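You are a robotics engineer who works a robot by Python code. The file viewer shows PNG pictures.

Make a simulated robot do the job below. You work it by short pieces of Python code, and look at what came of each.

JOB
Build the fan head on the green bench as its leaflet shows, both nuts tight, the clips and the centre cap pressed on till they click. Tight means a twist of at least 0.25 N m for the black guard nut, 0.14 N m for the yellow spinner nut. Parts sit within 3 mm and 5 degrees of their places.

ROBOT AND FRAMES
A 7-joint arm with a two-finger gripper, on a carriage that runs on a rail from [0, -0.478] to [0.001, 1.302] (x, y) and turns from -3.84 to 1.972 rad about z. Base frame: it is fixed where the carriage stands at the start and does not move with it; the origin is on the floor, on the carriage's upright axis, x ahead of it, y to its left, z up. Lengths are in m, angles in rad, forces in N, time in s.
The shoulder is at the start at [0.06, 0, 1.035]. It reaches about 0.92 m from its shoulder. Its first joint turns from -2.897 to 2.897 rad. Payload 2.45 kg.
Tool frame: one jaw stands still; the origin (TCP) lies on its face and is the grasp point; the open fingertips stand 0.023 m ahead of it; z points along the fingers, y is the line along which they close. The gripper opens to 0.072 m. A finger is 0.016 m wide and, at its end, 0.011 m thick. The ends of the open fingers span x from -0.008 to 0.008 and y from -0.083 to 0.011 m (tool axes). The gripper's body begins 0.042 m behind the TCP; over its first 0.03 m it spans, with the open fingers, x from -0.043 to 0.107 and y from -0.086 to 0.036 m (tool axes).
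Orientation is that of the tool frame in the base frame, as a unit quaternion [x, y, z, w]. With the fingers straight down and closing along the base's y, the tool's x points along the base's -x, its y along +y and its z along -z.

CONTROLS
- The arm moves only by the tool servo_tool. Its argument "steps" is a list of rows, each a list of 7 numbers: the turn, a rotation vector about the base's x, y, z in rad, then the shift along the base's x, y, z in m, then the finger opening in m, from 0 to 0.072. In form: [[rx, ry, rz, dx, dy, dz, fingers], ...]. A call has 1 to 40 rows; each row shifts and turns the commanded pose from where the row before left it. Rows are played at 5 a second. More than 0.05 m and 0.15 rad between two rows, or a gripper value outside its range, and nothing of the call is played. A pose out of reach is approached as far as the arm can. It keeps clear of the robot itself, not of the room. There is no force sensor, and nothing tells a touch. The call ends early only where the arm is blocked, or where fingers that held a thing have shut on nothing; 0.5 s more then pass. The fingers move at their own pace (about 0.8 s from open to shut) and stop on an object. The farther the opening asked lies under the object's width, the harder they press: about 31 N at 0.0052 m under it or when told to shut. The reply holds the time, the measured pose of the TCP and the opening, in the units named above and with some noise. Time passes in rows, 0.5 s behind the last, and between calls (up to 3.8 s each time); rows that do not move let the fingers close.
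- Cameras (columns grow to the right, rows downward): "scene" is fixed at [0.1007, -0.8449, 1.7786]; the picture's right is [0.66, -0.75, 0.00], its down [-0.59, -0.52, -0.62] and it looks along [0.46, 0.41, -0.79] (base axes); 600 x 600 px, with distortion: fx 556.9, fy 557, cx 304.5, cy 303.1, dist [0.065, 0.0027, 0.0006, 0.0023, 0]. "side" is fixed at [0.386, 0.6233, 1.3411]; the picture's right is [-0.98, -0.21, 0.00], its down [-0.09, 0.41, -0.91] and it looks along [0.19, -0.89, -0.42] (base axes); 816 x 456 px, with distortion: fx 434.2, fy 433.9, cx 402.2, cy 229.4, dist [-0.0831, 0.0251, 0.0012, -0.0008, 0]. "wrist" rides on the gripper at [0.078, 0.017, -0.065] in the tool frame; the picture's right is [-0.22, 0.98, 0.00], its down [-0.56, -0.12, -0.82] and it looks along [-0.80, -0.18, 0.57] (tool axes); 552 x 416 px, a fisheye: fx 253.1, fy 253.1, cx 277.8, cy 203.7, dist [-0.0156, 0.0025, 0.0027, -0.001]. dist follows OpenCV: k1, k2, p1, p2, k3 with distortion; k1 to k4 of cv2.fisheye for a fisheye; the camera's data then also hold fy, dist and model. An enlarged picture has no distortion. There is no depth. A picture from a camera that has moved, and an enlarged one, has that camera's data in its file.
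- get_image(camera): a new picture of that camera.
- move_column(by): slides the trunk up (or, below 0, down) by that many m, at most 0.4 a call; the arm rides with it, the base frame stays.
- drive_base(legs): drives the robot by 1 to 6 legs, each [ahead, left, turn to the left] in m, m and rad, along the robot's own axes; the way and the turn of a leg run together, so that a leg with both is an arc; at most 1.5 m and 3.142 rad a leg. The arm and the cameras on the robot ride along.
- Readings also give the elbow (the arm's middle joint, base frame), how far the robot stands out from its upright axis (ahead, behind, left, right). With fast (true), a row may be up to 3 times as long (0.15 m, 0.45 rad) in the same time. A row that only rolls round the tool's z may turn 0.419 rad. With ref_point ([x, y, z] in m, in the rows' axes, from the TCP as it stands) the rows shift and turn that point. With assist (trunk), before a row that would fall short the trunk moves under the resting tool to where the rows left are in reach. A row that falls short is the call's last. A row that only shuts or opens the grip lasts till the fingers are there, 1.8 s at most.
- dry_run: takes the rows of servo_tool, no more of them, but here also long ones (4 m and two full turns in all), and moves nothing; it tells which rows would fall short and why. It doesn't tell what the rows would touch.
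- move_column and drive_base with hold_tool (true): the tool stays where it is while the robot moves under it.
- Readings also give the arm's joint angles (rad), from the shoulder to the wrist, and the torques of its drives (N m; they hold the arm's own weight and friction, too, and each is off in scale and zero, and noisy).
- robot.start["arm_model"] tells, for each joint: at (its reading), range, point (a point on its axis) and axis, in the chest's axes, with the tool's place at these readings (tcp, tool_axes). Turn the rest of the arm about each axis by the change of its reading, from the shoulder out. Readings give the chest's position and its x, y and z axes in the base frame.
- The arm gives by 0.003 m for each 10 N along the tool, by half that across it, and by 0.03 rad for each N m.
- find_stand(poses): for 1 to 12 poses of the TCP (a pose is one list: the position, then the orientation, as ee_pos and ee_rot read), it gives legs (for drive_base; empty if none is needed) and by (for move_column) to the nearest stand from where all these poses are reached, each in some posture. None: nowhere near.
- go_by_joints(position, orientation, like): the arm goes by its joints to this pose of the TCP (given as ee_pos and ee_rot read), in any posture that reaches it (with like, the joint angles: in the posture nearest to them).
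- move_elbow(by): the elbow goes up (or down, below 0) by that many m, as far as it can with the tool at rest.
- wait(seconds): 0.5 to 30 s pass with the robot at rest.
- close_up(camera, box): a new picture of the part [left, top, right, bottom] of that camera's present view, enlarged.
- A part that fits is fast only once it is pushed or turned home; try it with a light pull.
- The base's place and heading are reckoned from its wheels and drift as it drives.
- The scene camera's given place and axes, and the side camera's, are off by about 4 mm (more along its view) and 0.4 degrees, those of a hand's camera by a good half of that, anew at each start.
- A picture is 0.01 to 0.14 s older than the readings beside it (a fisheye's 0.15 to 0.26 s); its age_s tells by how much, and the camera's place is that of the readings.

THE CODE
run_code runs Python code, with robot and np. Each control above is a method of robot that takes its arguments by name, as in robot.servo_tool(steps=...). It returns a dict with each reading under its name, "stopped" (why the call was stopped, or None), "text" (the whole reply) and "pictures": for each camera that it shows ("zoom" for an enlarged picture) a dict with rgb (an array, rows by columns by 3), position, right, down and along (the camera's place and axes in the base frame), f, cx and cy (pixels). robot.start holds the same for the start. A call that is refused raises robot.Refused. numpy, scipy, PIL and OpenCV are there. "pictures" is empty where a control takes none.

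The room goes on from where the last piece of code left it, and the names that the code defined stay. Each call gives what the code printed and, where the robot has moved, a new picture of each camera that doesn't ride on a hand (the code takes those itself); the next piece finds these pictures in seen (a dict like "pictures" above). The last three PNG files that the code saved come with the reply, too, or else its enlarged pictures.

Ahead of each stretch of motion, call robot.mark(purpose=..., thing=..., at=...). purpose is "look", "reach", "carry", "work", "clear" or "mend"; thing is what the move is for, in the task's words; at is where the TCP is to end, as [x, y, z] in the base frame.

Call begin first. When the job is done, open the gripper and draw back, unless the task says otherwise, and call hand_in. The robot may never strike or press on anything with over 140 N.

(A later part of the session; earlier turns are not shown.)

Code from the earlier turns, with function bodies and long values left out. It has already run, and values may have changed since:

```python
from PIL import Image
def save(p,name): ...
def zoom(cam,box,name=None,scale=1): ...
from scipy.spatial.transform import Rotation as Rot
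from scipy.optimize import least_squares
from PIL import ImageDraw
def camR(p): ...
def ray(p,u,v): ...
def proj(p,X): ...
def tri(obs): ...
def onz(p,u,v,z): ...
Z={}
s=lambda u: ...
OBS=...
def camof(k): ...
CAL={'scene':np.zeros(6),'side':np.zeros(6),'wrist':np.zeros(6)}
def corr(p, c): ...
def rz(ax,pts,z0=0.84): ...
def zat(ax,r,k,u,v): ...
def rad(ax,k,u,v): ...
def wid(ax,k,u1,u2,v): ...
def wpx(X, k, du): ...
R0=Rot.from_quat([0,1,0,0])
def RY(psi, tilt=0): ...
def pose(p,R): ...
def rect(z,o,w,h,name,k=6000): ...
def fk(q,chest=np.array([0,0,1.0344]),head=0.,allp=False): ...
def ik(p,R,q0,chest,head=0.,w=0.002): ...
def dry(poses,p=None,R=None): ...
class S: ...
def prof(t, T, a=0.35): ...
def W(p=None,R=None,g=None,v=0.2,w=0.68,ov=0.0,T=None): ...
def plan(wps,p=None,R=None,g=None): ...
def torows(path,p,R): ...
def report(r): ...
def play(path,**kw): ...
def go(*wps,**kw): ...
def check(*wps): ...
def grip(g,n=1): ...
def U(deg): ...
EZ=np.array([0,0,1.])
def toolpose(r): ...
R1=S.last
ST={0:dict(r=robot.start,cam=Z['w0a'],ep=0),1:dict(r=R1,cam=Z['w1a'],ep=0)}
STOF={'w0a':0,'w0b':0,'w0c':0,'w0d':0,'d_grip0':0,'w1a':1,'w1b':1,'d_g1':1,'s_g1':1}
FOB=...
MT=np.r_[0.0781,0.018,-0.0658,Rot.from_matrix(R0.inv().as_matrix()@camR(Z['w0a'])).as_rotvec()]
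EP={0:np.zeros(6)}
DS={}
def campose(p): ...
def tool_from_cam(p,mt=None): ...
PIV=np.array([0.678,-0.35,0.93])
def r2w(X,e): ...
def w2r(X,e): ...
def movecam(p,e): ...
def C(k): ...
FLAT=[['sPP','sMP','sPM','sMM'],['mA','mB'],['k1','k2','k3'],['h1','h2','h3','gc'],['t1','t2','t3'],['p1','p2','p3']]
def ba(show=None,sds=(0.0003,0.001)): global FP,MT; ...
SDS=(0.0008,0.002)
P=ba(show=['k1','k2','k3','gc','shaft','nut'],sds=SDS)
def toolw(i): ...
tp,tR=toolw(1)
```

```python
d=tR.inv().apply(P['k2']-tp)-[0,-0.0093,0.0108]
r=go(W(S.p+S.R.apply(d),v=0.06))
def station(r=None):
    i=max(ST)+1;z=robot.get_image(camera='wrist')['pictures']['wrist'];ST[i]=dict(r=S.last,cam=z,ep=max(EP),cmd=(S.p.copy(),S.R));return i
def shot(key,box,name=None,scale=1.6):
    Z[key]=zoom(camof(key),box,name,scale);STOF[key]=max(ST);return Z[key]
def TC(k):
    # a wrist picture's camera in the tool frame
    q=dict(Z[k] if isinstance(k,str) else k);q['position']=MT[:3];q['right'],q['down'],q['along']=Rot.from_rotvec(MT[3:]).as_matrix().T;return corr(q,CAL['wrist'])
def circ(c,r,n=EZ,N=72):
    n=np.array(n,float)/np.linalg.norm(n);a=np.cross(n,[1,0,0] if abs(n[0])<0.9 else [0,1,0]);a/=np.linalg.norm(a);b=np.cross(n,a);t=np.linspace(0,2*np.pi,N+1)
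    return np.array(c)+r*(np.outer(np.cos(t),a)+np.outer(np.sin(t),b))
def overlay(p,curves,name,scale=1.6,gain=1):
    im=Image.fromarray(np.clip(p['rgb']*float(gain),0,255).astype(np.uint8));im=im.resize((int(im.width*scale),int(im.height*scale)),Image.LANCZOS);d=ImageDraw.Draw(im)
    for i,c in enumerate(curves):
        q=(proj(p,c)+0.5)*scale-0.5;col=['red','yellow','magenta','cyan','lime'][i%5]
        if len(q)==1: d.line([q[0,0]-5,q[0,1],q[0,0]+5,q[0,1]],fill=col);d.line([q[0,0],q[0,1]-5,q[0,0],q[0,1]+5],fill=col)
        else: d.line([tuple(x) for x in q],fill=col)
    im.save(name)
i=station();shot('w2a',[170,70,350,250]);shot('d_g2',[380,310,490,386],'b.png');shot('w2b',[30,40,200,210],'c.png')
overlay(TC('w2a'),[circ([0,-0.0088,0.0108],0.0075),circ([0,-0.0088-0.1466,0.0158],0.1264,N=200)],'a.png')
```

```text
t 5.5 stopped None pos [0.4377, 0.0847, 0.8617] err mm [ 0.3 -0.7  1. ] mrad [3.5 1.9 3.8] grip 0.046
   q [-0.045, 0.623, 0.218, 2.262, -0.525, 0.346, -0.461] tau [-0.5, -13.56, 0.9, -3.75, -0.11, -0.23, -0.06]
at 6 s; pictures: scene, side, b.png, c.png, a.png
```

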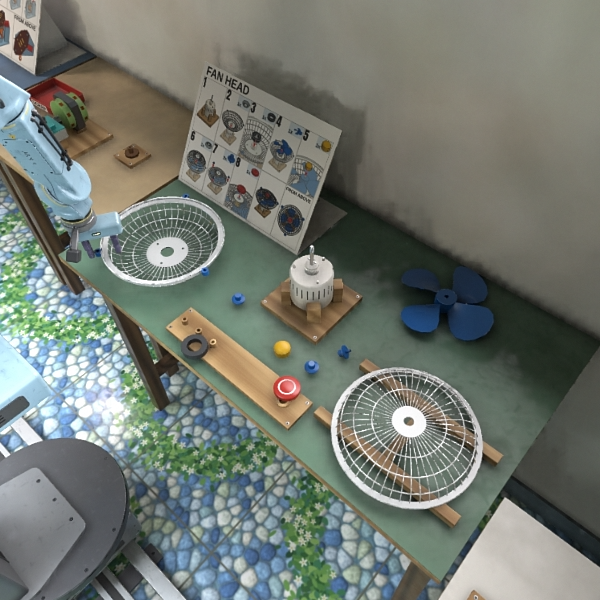

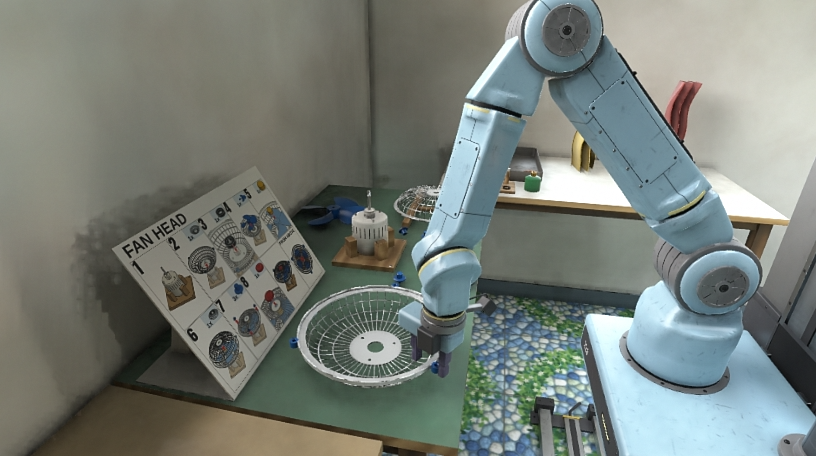

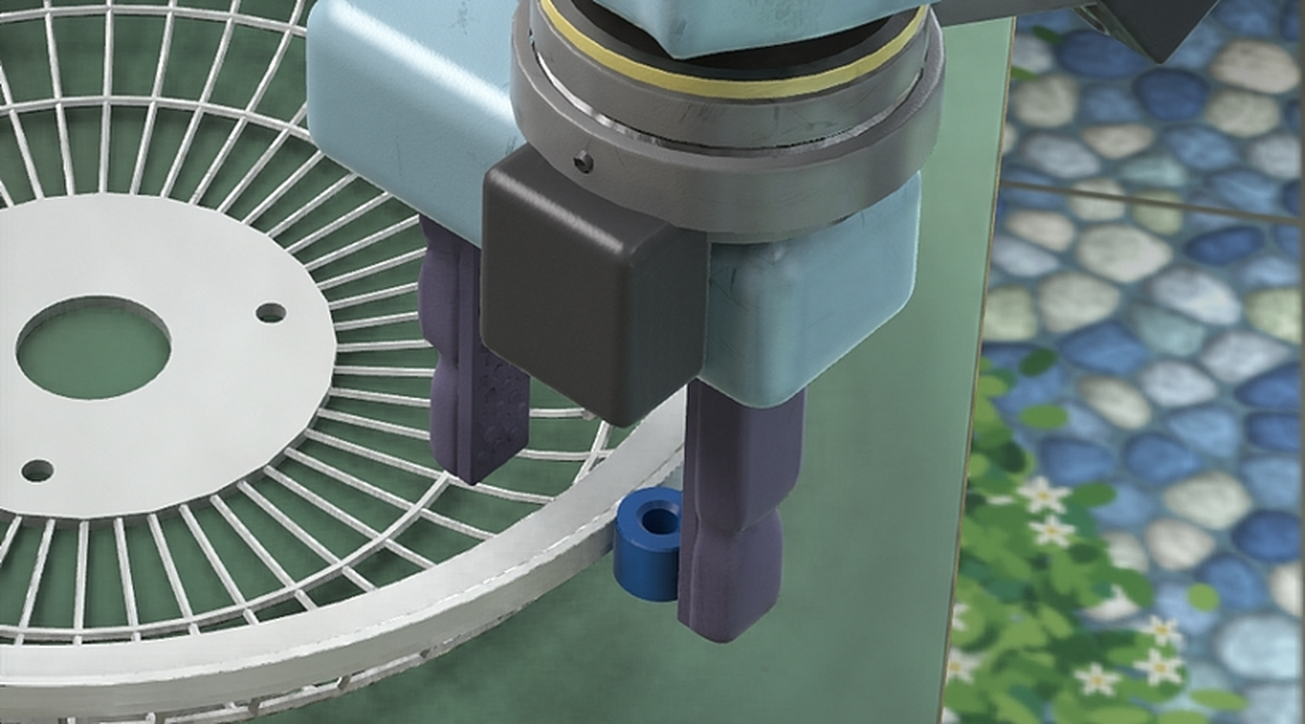

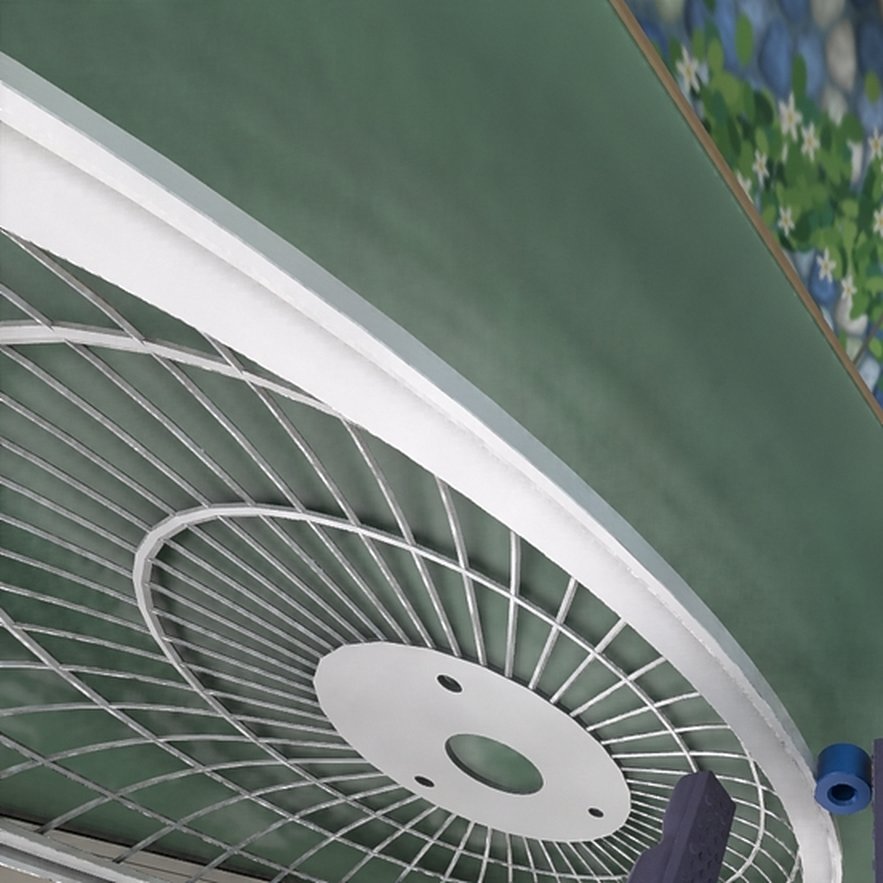

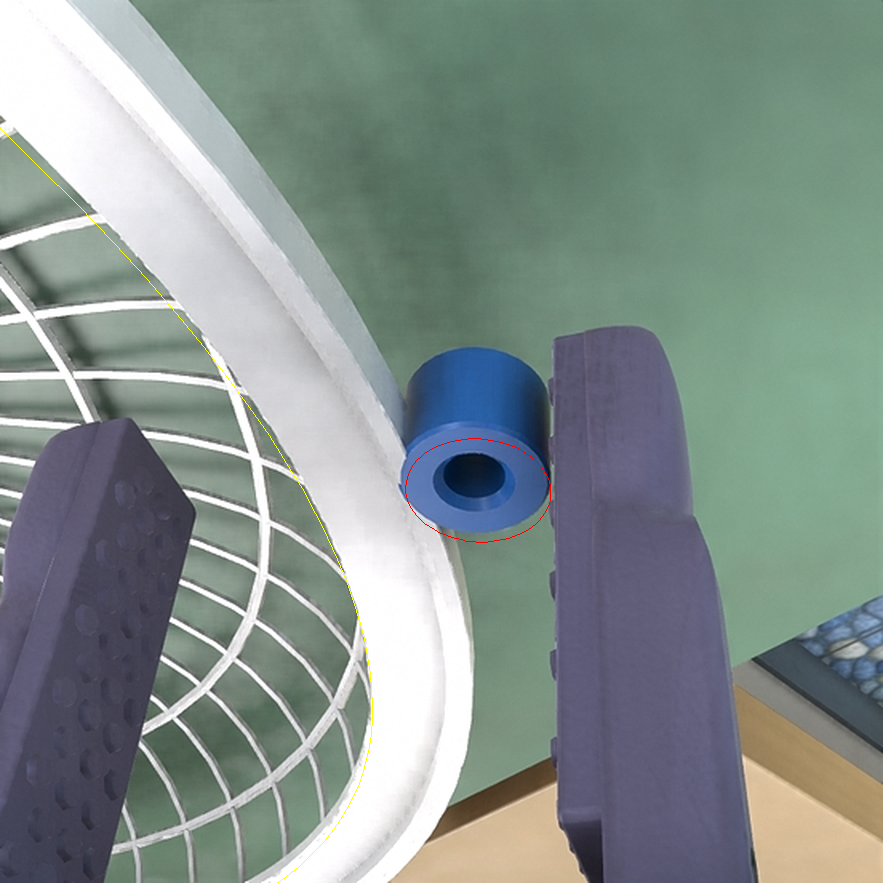

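```python
OBS['w2a']=dict(k2=(474.5,482));OBS['w2b']=dict(h3=(449.5,683),h2=(424.5,781),h1=(595.5,812.5))
FOB['w2a']={'F+':(555,338),'M+':(131,417),'M-':(196,513)};FOB['d_g2']={'M-':(472,486),'M+':(528,445),'F-':(678,621)}
grip(0.0)
robot.mark(purpose='carry',thing='rear guard',at=[0.5235,-0.351,0.970])
r=go(W(S.p+[0,0,0.04],v=0.06))
i=station();shot('w3a',[170,70,350,250],'a.png');shot('d_g3',[280,245,470,385],'b.png');shot('w3b',[30,40,200,210],'c.png')
```

```text
t 6.3 stopped None pos [0.4379, 0.0844, 0.8621] err mm [ 0.5 -1.   1.4] mrad [-1.7 -1.  -0.7] grip 0.0281
   q [-0.056, 0.62, 0.208, 2.264, -0.525, 0.339, -0.45] tau [-0.79, -13.24, 1.06, -3.41, -0.13, -0.24, -0.14]
t 8.2 stopped None pos [0.4353, 0.0854, 0.902] err mm [-2.1  0.   1.3] mrad [4.3 4.7 2.1] grip 0.0276
   q [0.045, 0.534, 0.33, 2.251, -0.531, 0.482, -0.52] tau [-0.18, -13.02, 1.33, -4.68, -0.14, -0.17, -0.08]
at 8 s; pictures: scene, side, a.png, b.png, c.png
```

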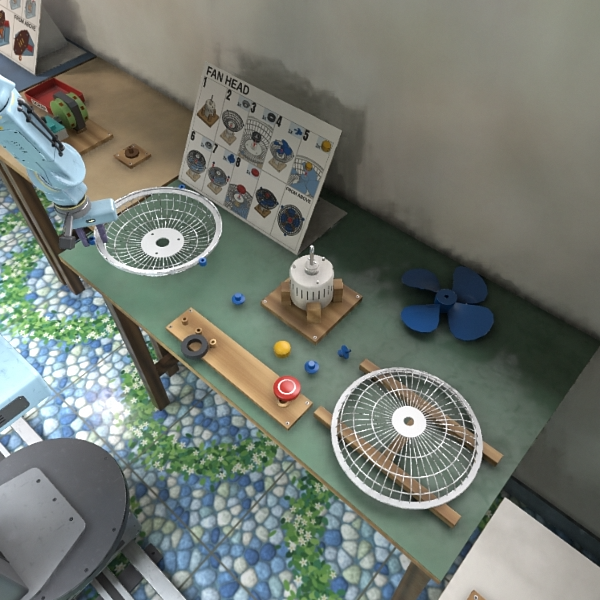

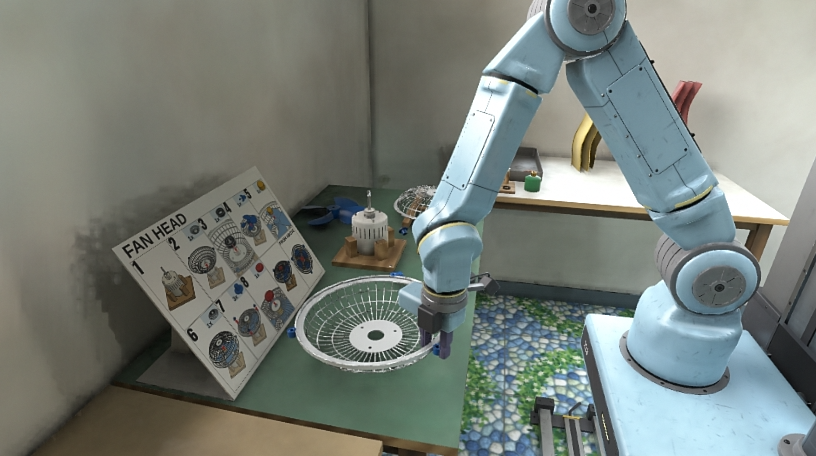

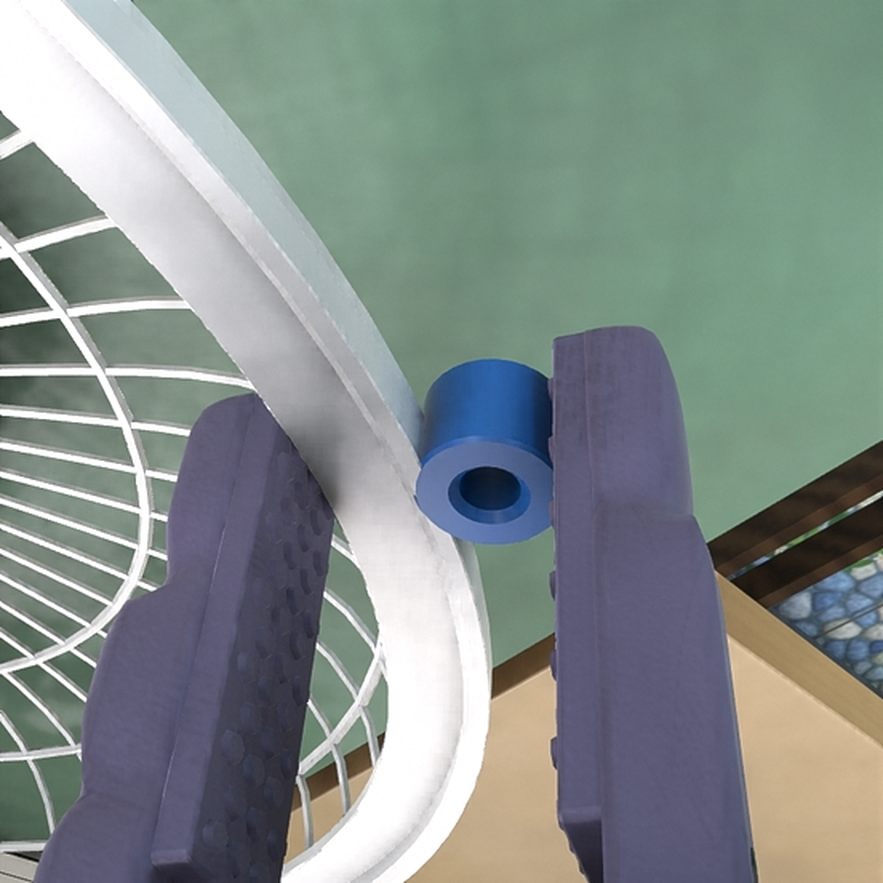

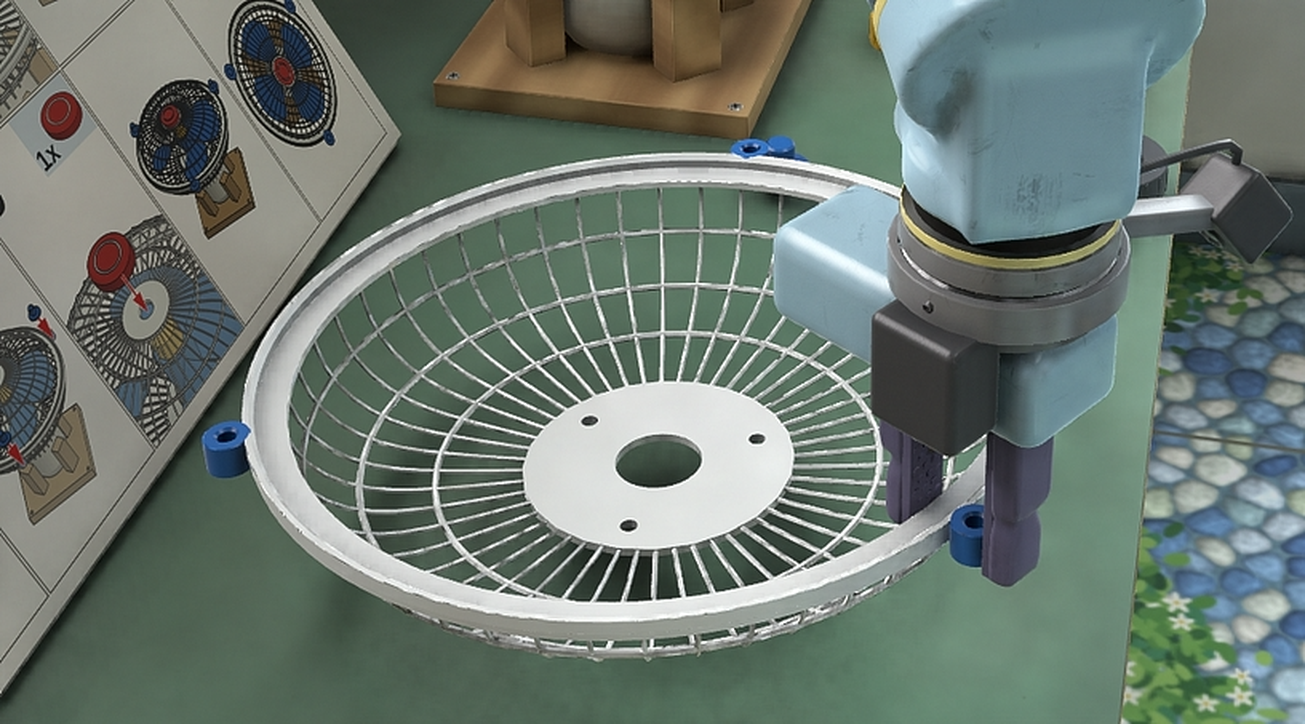

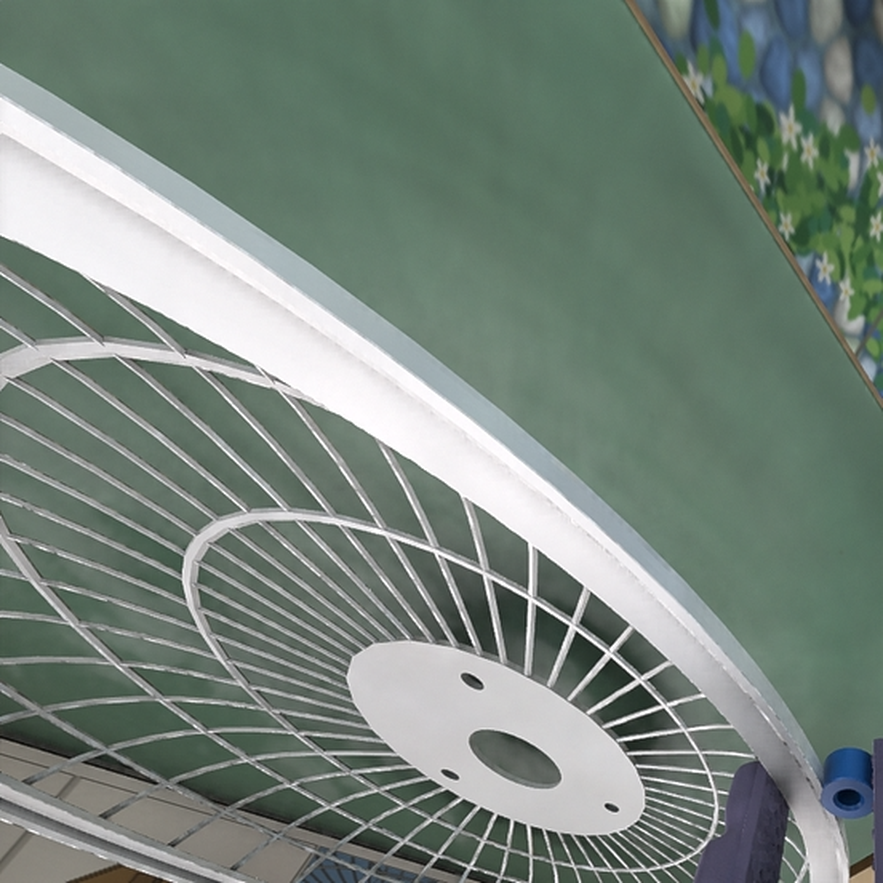

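```python
P=ba(show=['k1','k2','k3','h1','h2','h3','gc','shaft','p1','p2','p3'],sds=SDS)
# guard frame: origin at plate top centre, k2 at 180 deg
GM={'gc':np.zeros(3),'h2':0.037*U(0),'h1':0.037*U(120),'h3':0.037*U(240),'k1':0.1466*U(60)+0.0476*EZ,'k2':0.1466*U(180)+0.0476*EZ,'k3':0.1466*U(300)+0.0476*EZ}
print([np.linalg.norm(P[h]-P['gc']) for h in ['h1','h2','h3']])
def fitpose(model,obs,p0,R0_):
    def res(x):
        R=Rot.from_rotvec(x[3:])*R0_
        return np.concatenate([proj(c,x[:3]+R.apply(model[n]))[0]-s(np.array(uv,float)) for c,d in obs for n,uv in d.items()])
    o=least_squares(res,np.r_[p0,0,0,0],x_scale=0.001);print('  fit rms',np.sqrt(np.mean(o.fun**2)).round(2),'max',np.abs(o.fun).max().round(2));return o.x[:3],Rot.from_rotvec(o.x[3:])*R0_
gp,gR=fitpose(GM,[(C('d_g3'),dict(k1=(226.5,435),k3=(751,148),h1=(628,525.5),h2=(589.5,421),h3=(757,438.5),gc=(658,460.5)))],[0.56,0,0.83],Rot.from_euler('z',-32,degrees=True))
print(gp,gR.as_euler('xyz',degrees=True))
a,b=fitpose(GM,[(TC('w3a'),dict(k2=(490,494))),(TC('w3b'),dict(h3=(472,681),h2=(450,775),h1=(611.5,807.5)))],S.R.inv().apply(gp-S.p),S.R.inv()*gR)
print(a,(S.R*b).as_euler('xyz',degrees=True),S.p+S.R.apply(a))
```

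```text
w0b clipA [0.3911 1.2283]
w1a k1 [-1.7725  0.2575]
w2b h3 [-0.0184  1.3144]
w1a M+ [-0.4782 -1.362 ]
s_g1 F+ [ 2.1782 -0.6078]
s_g1 M+ [-1.9056  0.782 ]
w2a M- [ 0.926  -0.8507]
d_g2 M- [-1.6776 -0.2935]
d_g2 M+ [-1.1684 -1.4917]
d_g2 F- [-1.1852 -0.9746]
cost 80.3903774954954 304
{'scene': array([-0.0013,  0.0016,  0.007 , -0.007 , -0.0032,  0.002 ]), 'side': array([ 0.0013, -0.002 , -0.0047, -0.0028,  0.0005, -0.0011]), 'wrist': array([ 0.0003,  0.0021,  0.0026, -0.0015, -0.0022,  0.001 ])} 
MT [ 0.0787  0.0151 -0.066  -0.682  -0.8526  1.6343] FP [-0.0003  0.001   0.0004] 
EP {0: array([0., 0., 0., 0., 0., 0.])}
ds 0 [-0.47 -0.55  0.09  0.33 -0.23  0.  ]
ds 1 [ 1.41 -0.06  0.62 -0.08 -0.02  0.17]
ds 2 [ 1.32  0.05 -0.19 -0.13  0.24 -0.33]
k1 [0.6969 0.0754 0.848 ]
k2 [0.4434 0.0833 0.8482]
k3 [ 0.5633 -0.1398  0.8481]
h1 [0.569  0.043  0.8004]
h2 [ 0.5992 -0.0134  0.8004]
h3 [ 0.5353 -0.0114  0.8005]
gc [0.5678 0.0064 0.8005]
shaft [ 0.6782 -0.3508  0.978 ]
p1 [ 0.6597 -0.3188  0.9148]
p2 [ 0.7155 -0.3508  0.9148]
p3 [ 0.6596 -0.3827  0.9148]
[np.float64(0.036679371856586464), np.float64(0.037102091213808266), np.float64(0.03703906525620783)]
  fit rms 0.22 max 0.42
[0.5658 0.0088 0.8309] [ -0.2815   2.7    -30.9567]
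  fit rms 0.18 max 0.38
[-0.002  -0.1518  0.0652] [ -0.2122   2.7022 -30.9835] [0.5674 0.0071 0.8355]
at 8 s; pictures: none, as the robot has not moved
```

```python
def moved(cur_p,cur_R,new_p,new_R):
    # the commanded tool pose that takes a held thing from one pose to another
    D=new_R*cur_R.inv();return np.array(new_p)+D.apply(S.p-cur_p),D*S.R
M=np.array([0.6782,-0.3508,0.])
tp_,tR_=moved(gp,gR,[0.678,0.019,1.004],Rot.identity())
r=play(check(W(tp_,tR_,v=0.14,w=0.4)))
r=robot.drive_base(legs=[[0,-0.37,0]]);print(r['text'])
```

```text
11 rows: every row is in reach
t 10.7 stopped None pos [0.5255, 0.0183, 1.0662] err mm [ 0.1  0.  -0.4] mrad [-3.7  0.5 -4.9] grip 0.0276
   q [0.421, 0.389, 0.599, 1.852, -0.569, 1.093, -1.552] tau [-0.57, -11.97, 2.11, -8.29, -0.19, -0.54, -0.05]
time: 12.9
ee_pos: [0.5256, -0.345, 1.0671]
ee_rot: [-0.702, 0.712, -0.015, 0.018]
grip_width: 0.0276
joint angles: [0.422, 0.389, 0.599, 1.852, -0.567, 1.093, -1.55]
joint torques: [-1.73, -12.39, 2.47, -8.99, -0.22, -0.44, -0.11]
elbow: [0.2354, -0.4201, 1.4006]
trunk travel left (down, up): [-0.518, 0.072]
robot x, y, heading: [-0.0039, -0.3658, 0.009]
stands out: [0.601, 0.228, 1.879, 0.322]
chest position: [0.0005, -0.3667, 1.0343]
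chest axes: [[1.0, 0.0062, -0.0001], [-0.0062, 1.0, 0.0008], [0.0001, -0.0008, 1.0]]
at 13 s; pictures: scene, side
```

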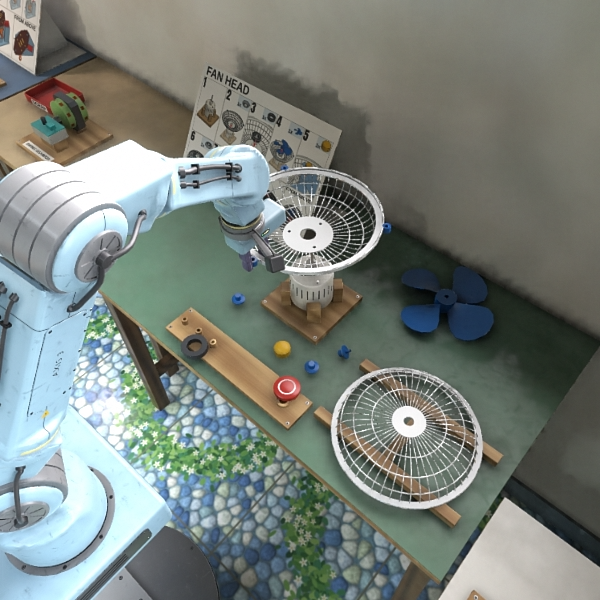

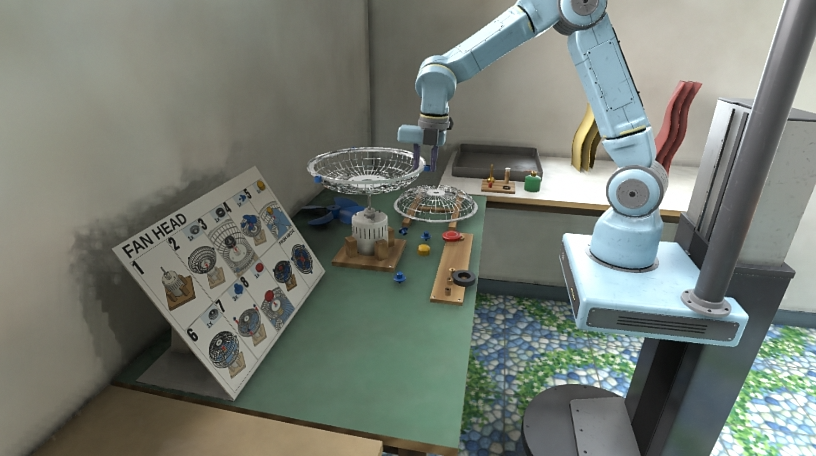

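```python
CH=np.array(r['chest position']);RCH=Rot.from_matrix(np.array(r['chest axes']).T)
S.p=CH+RCH.apply(S.p-np.array([-0.0002,-0.0002,1.0344]));S.R=RCH*S.R;report(r)
EP[1]=np.zeros(6)
i=station();shot('s_g4',[240,155,400,315],'a.png');shot('d_g4',[300,135,450,230],'b.png');shot('w4b',[30,40,200,210],'c.png')
```

```text
t 12.9 stopped None pos [0.5256, -0.345, 1.0671] err mm [-0.4 -0.   0.6] mrad [-1.8  0.3 -5.4] grip 0.0276
   q [0.422, 0.389, 0.599, 1.852, -0.567, 1.093, -1.55] tau [-1.73, -12.39, 2.47, -8.99, -0.22, -0.44, -0.11]
at 13 s; pictures: a.png, b.png, c.png
```

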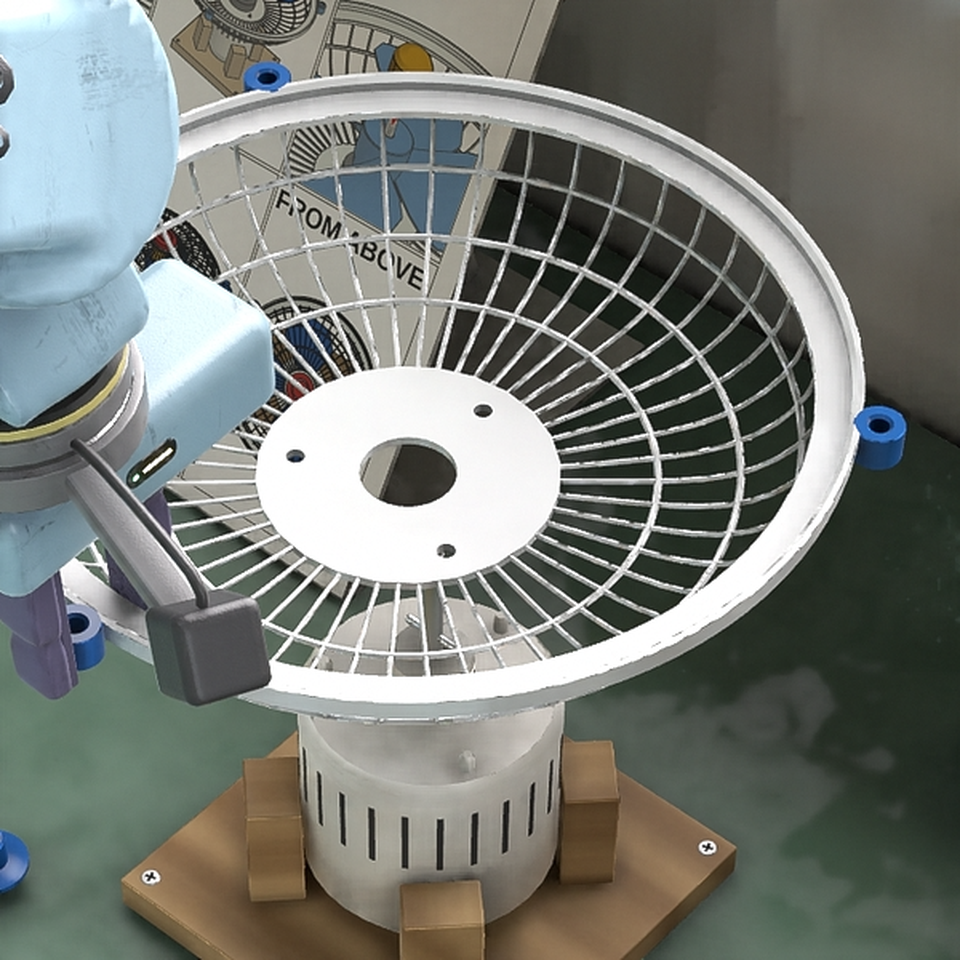

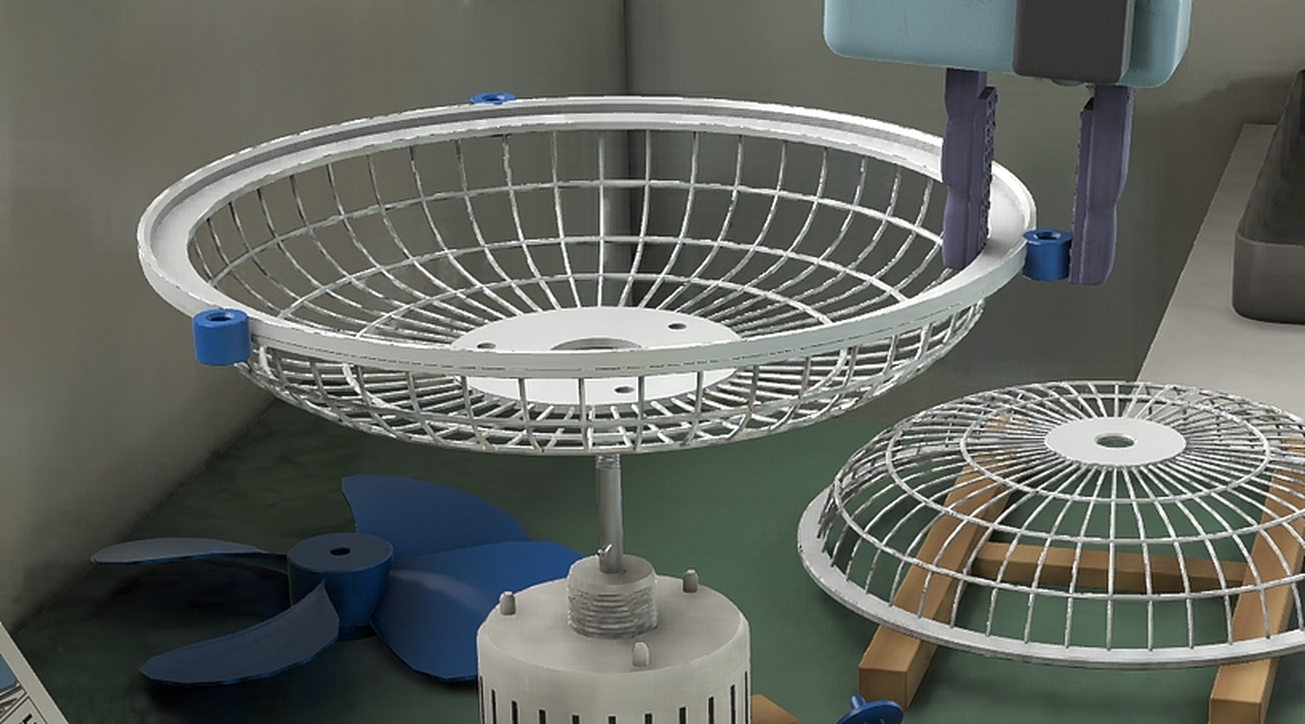

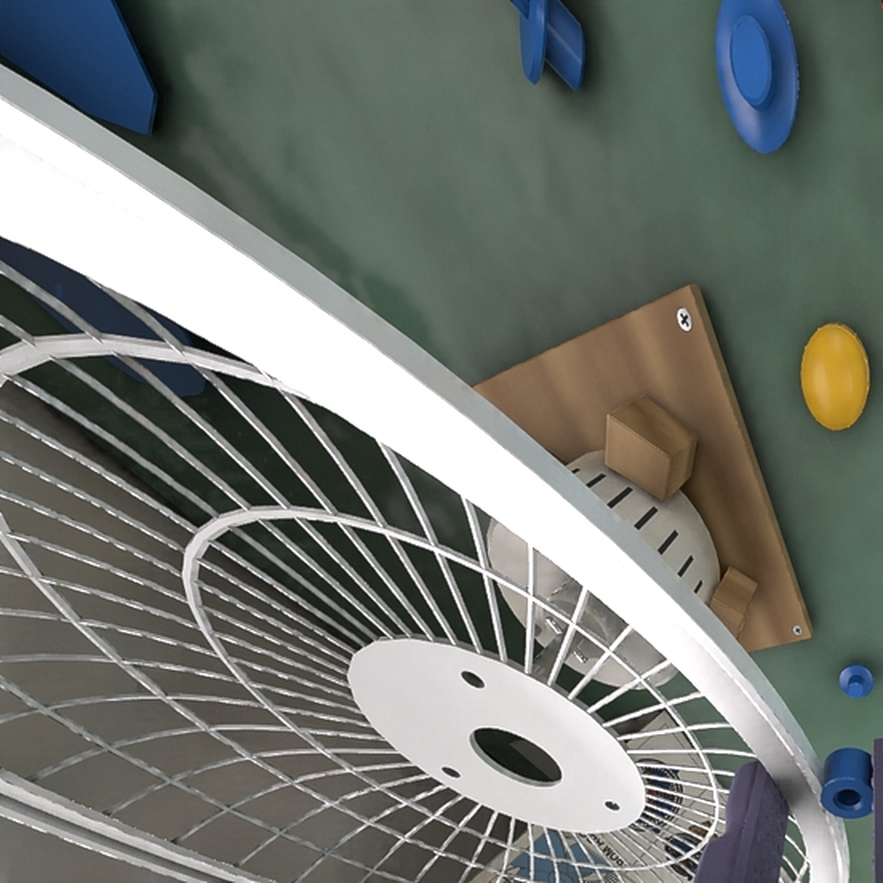

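```python
shot('w4a',[150,10,370,230],'c.png')
gp,gR=fitpose(GM,[(C('s_g4'),dict(k1=(267.5,76),k3=(881,424),h1=(295.5,456),h2=(483,411),h3=(446.5,551),gc=(408,472))),(C('d_g4'),dict(k1=(220,317),k2=(1047,236),k3=(493,98),h1=(624,390),h3=(677,326.5)))],[0.678,-0.35,1.0],Rot.identity())
print(gp,gR.as_euler('xyz',degrees=True))
tp_,tR_=moved(gp,gR,M+[0,0,0.985],Rot.identity())
assert np.linalg.norm((gp-M)[:2])<0.015
r=go(W(tp_,tR_,v=0.06),W(tp_-[0,0,0.05],v=0.06,ov=0.4))
i=station();shot('s_g5',[240,180,400,340],'a.png');shot('d_g5',[300,160,450,255],'b.png')
```

```text
fit rms 0.51 max 1.35
[ 0.6779 -0.341   1.0063] [-0.2099  0.1854 -0.0058]
t 15.2 stopped None pos [0.525, -0.3536, 0.9948] err mm [-1.1  1.4  0.1] mrad [-5.5  3.6 -5.5] grip 0.0276
   q [0.394, 0.489, 0.541, 1.951, -0.593, 0.871, -1.426] tau [-0.52, -13.34, 2.4, -7.43, -0.21, -0.52, -0.05]
at 15 s; pictures: scene, side, c.png, a.png, b.png
```

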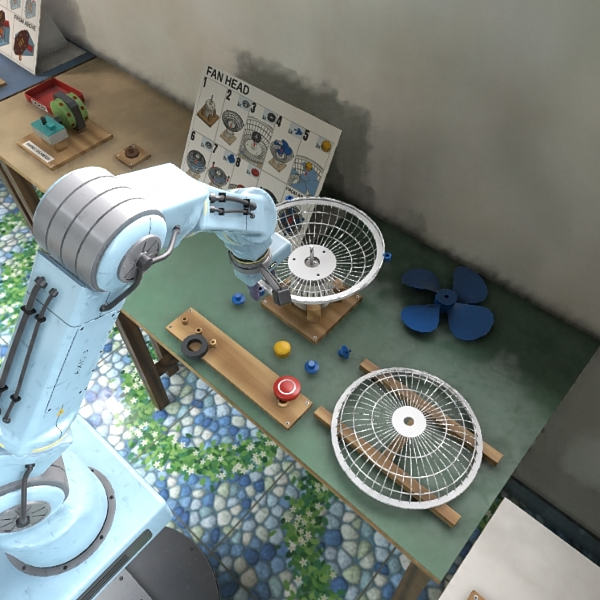

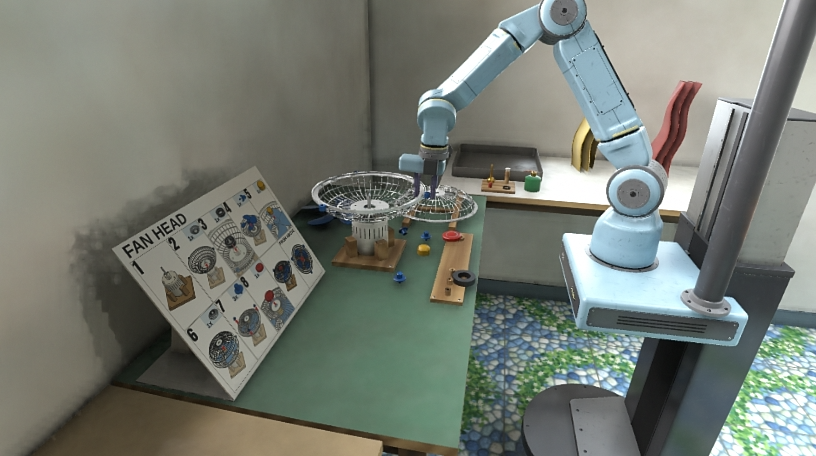

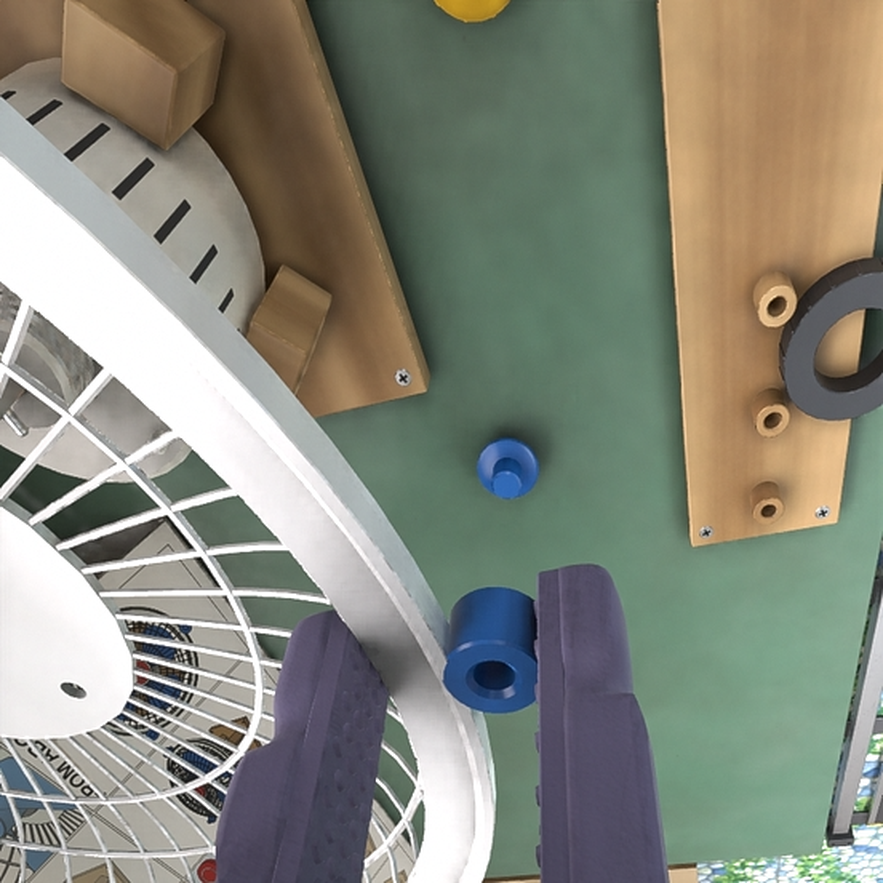

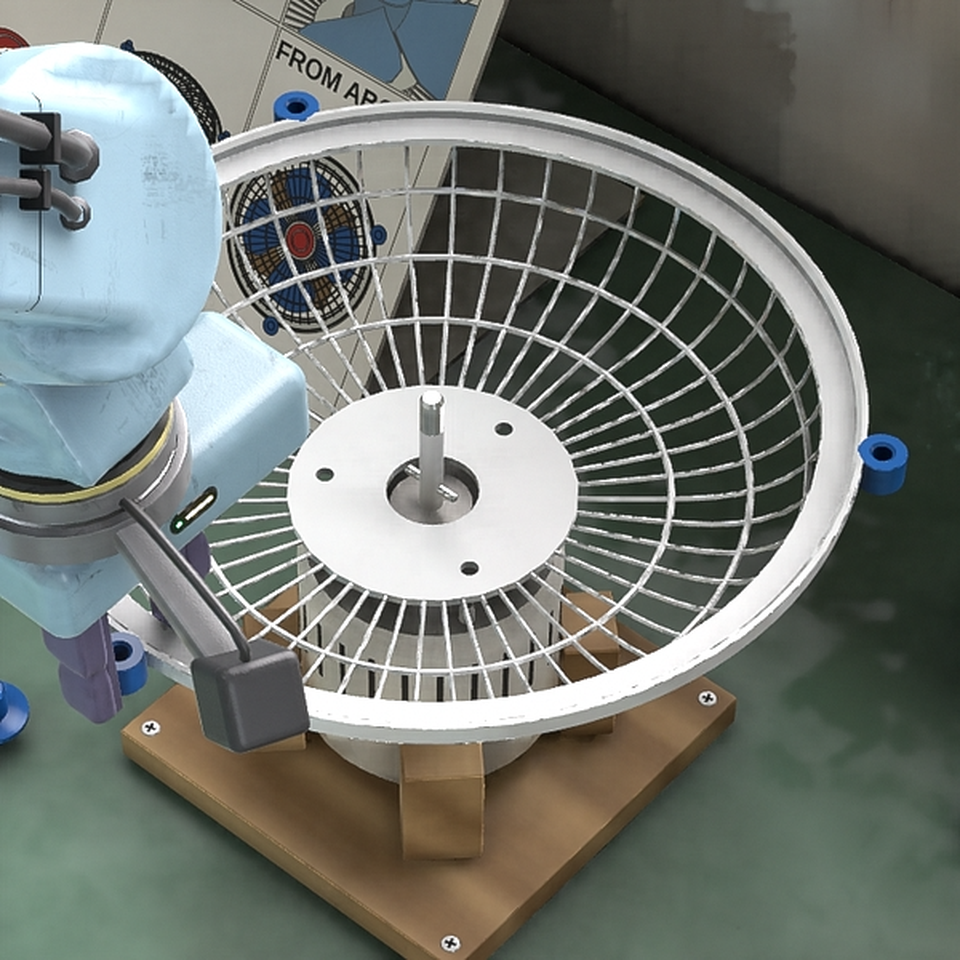

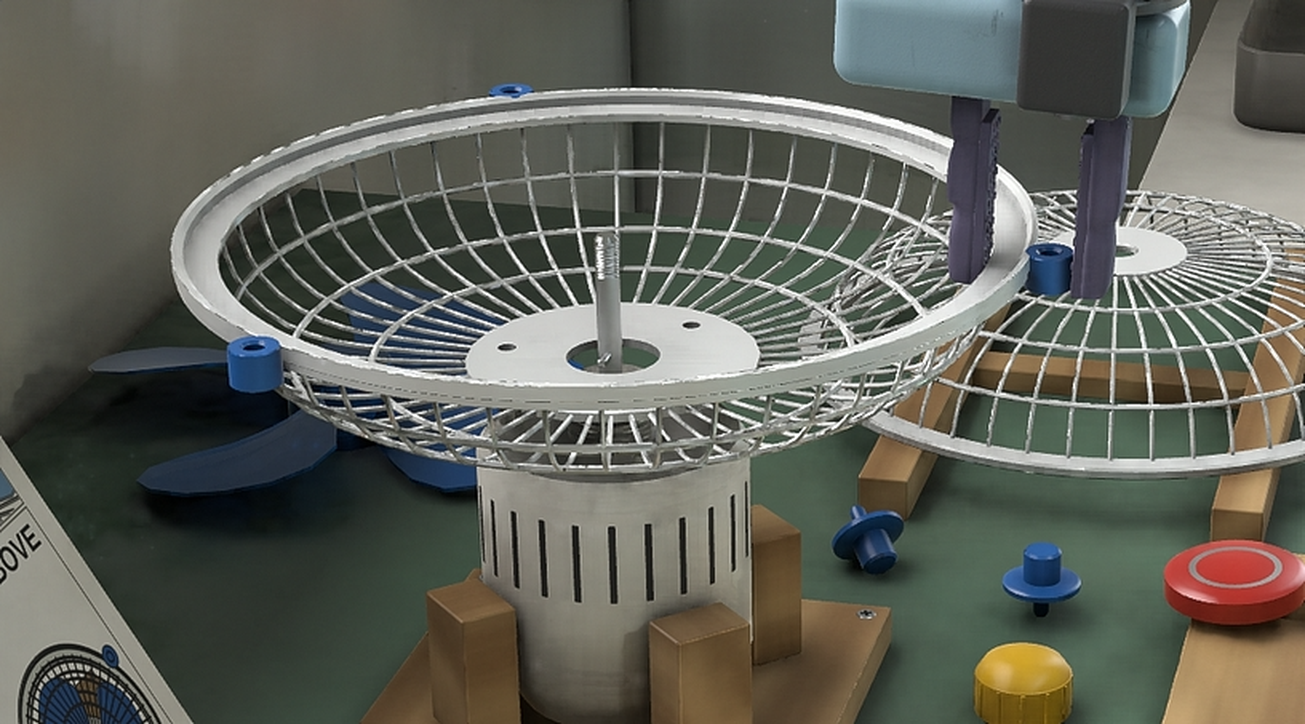

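```python
OBS['w4a']=dict(mA=(403,377.5),sPP=(705.5,532),sMP=(822.5,513),t1=(768,509.5),t2=(771.5,419.5),t3=(777,305.5),clipA=(506.5,485))
OBS['w4b']=dict(mB=(684.5,319.5),mA=(798,630))
gp,gR=fitpose(GM,[(C('s_g5'),dict(k1=(296,105.5),k3=(884,452),h1=(325,474),h2=(503.5,429),h3=(470,568),gc=(433,490))),(C('d_g5'),dict(k1=(254,346),k2=(1051,250),k3=(510.5,90),h2=(507.5,347),h3=(691.5,325)))],[0.678,-0.35,0.93],Rot.identity())
print(gp,gR.as_euler('xyz',degrees=True))
```

```text
fit rms 0.33 max 0.7
[ 0.6774 -0.3524  0.9352] [-0.3548  0.2772  0.1397]
at 15 s; pictures: none, as the robot has not moved
```

```python
tp_,tR_=moved(gp,gR,M+[0,0,0.932],Rot.identity())
r=go(W(tp_,tR_,v=0.02,T=0.5),W(tp_-[0,0,0.0125],v=0.02,ov=0.1))
i=station();shot('s_g5',[240,180,400,340],'a.png');shot('d_g5',[300,160,450,255],'b.png')
```

```text
t 17.2 stopped None pos [0.5246, -0.3524, 0.9771] err mm [-2.   0.9 -1.2] mrad [-0.4  2.7 -2.8] grip 0.0276
   q [0.386, 0.515, 0.531, 1.972, -0.593, 0.81, -1.391] tau [-0.74, -13.23, 2.57, -7.14, -0.2, -0.52, -0.08]
at 17 s; pictures: scene, side, a.png, b.png
```

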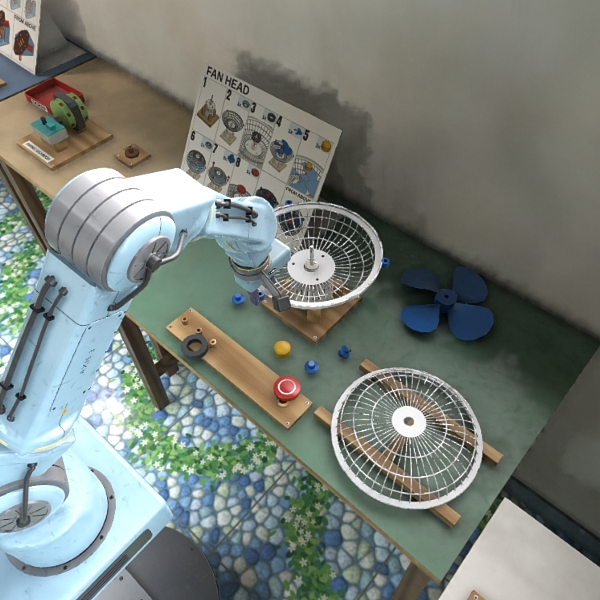

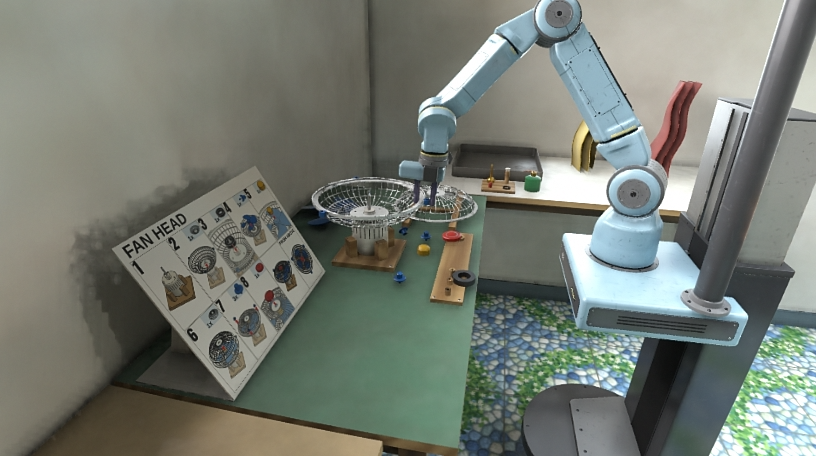

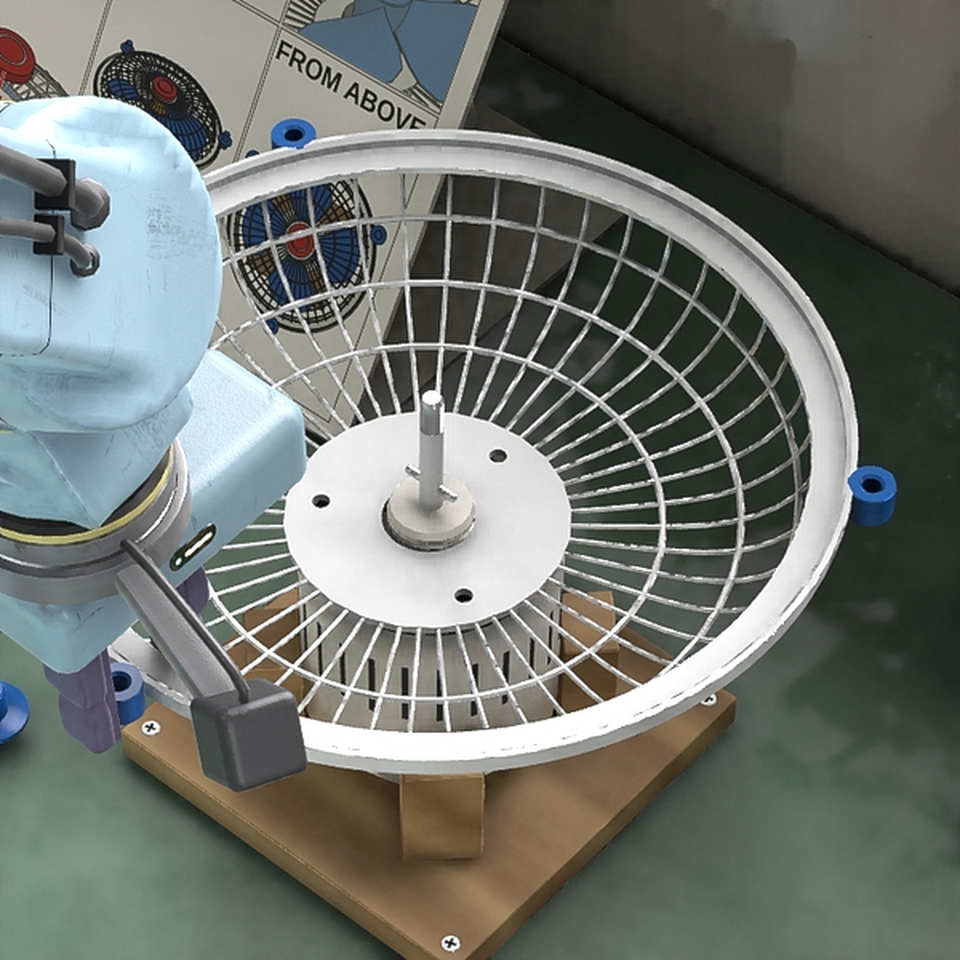

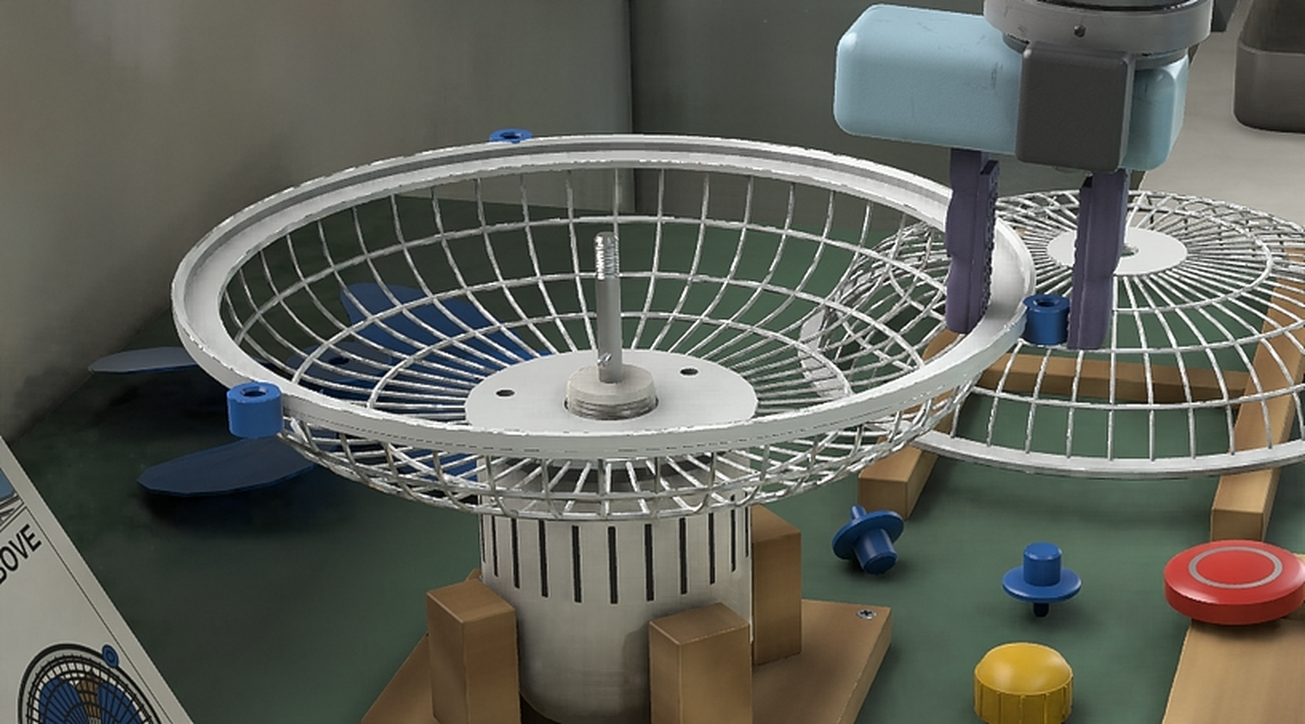

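```python
gp,gR=fitpose(GM,[(C('s_g5'),dict(k1=(293,133),k3=(872.5,484),h1=(321,501),h2=(498,456.5),h3=(464.5,596))),(C('d_g5'),dict(k1=(254,391.5),k2=(1047,301),k3=(511,135),h2=(506,393),h3=(689,372)))],[0.678,-0.35,0.93],Rot.identity())
print(gp,gR.as_euler('xyz',degrees=True))
tp_,tR_=moved(gp,gR,M+[0,0,0.9100],Rot.identity())
r=go(W(tp_,tR_,v=0.02))
i=station();shot('s_g5',[240,180,400,340],'a.png');shot('d_g5',[300,160,450,255],'b.png')
```

```text
fit rms 0.53 max 1.18
[ 0.6778 -0.3499  0.9193] [ 0.2463 -0.0567  0.0809]
t 18.4 stopped None pos [0.5262, -0.3533, 0.9714] err mm [-0.8  0.5  2.3] mrad [-4.6 -3.9 -1.6] grip 0.0276
   q [0.37, 0.525, 0.515, 1.979, -0.604, 0.784, -1.363] tau [0.62, -13.04, 2.72, -6.63, -0.11, -0.66, -0.11]
at 18 s; pictures: scene, side, a.png, b.png
```

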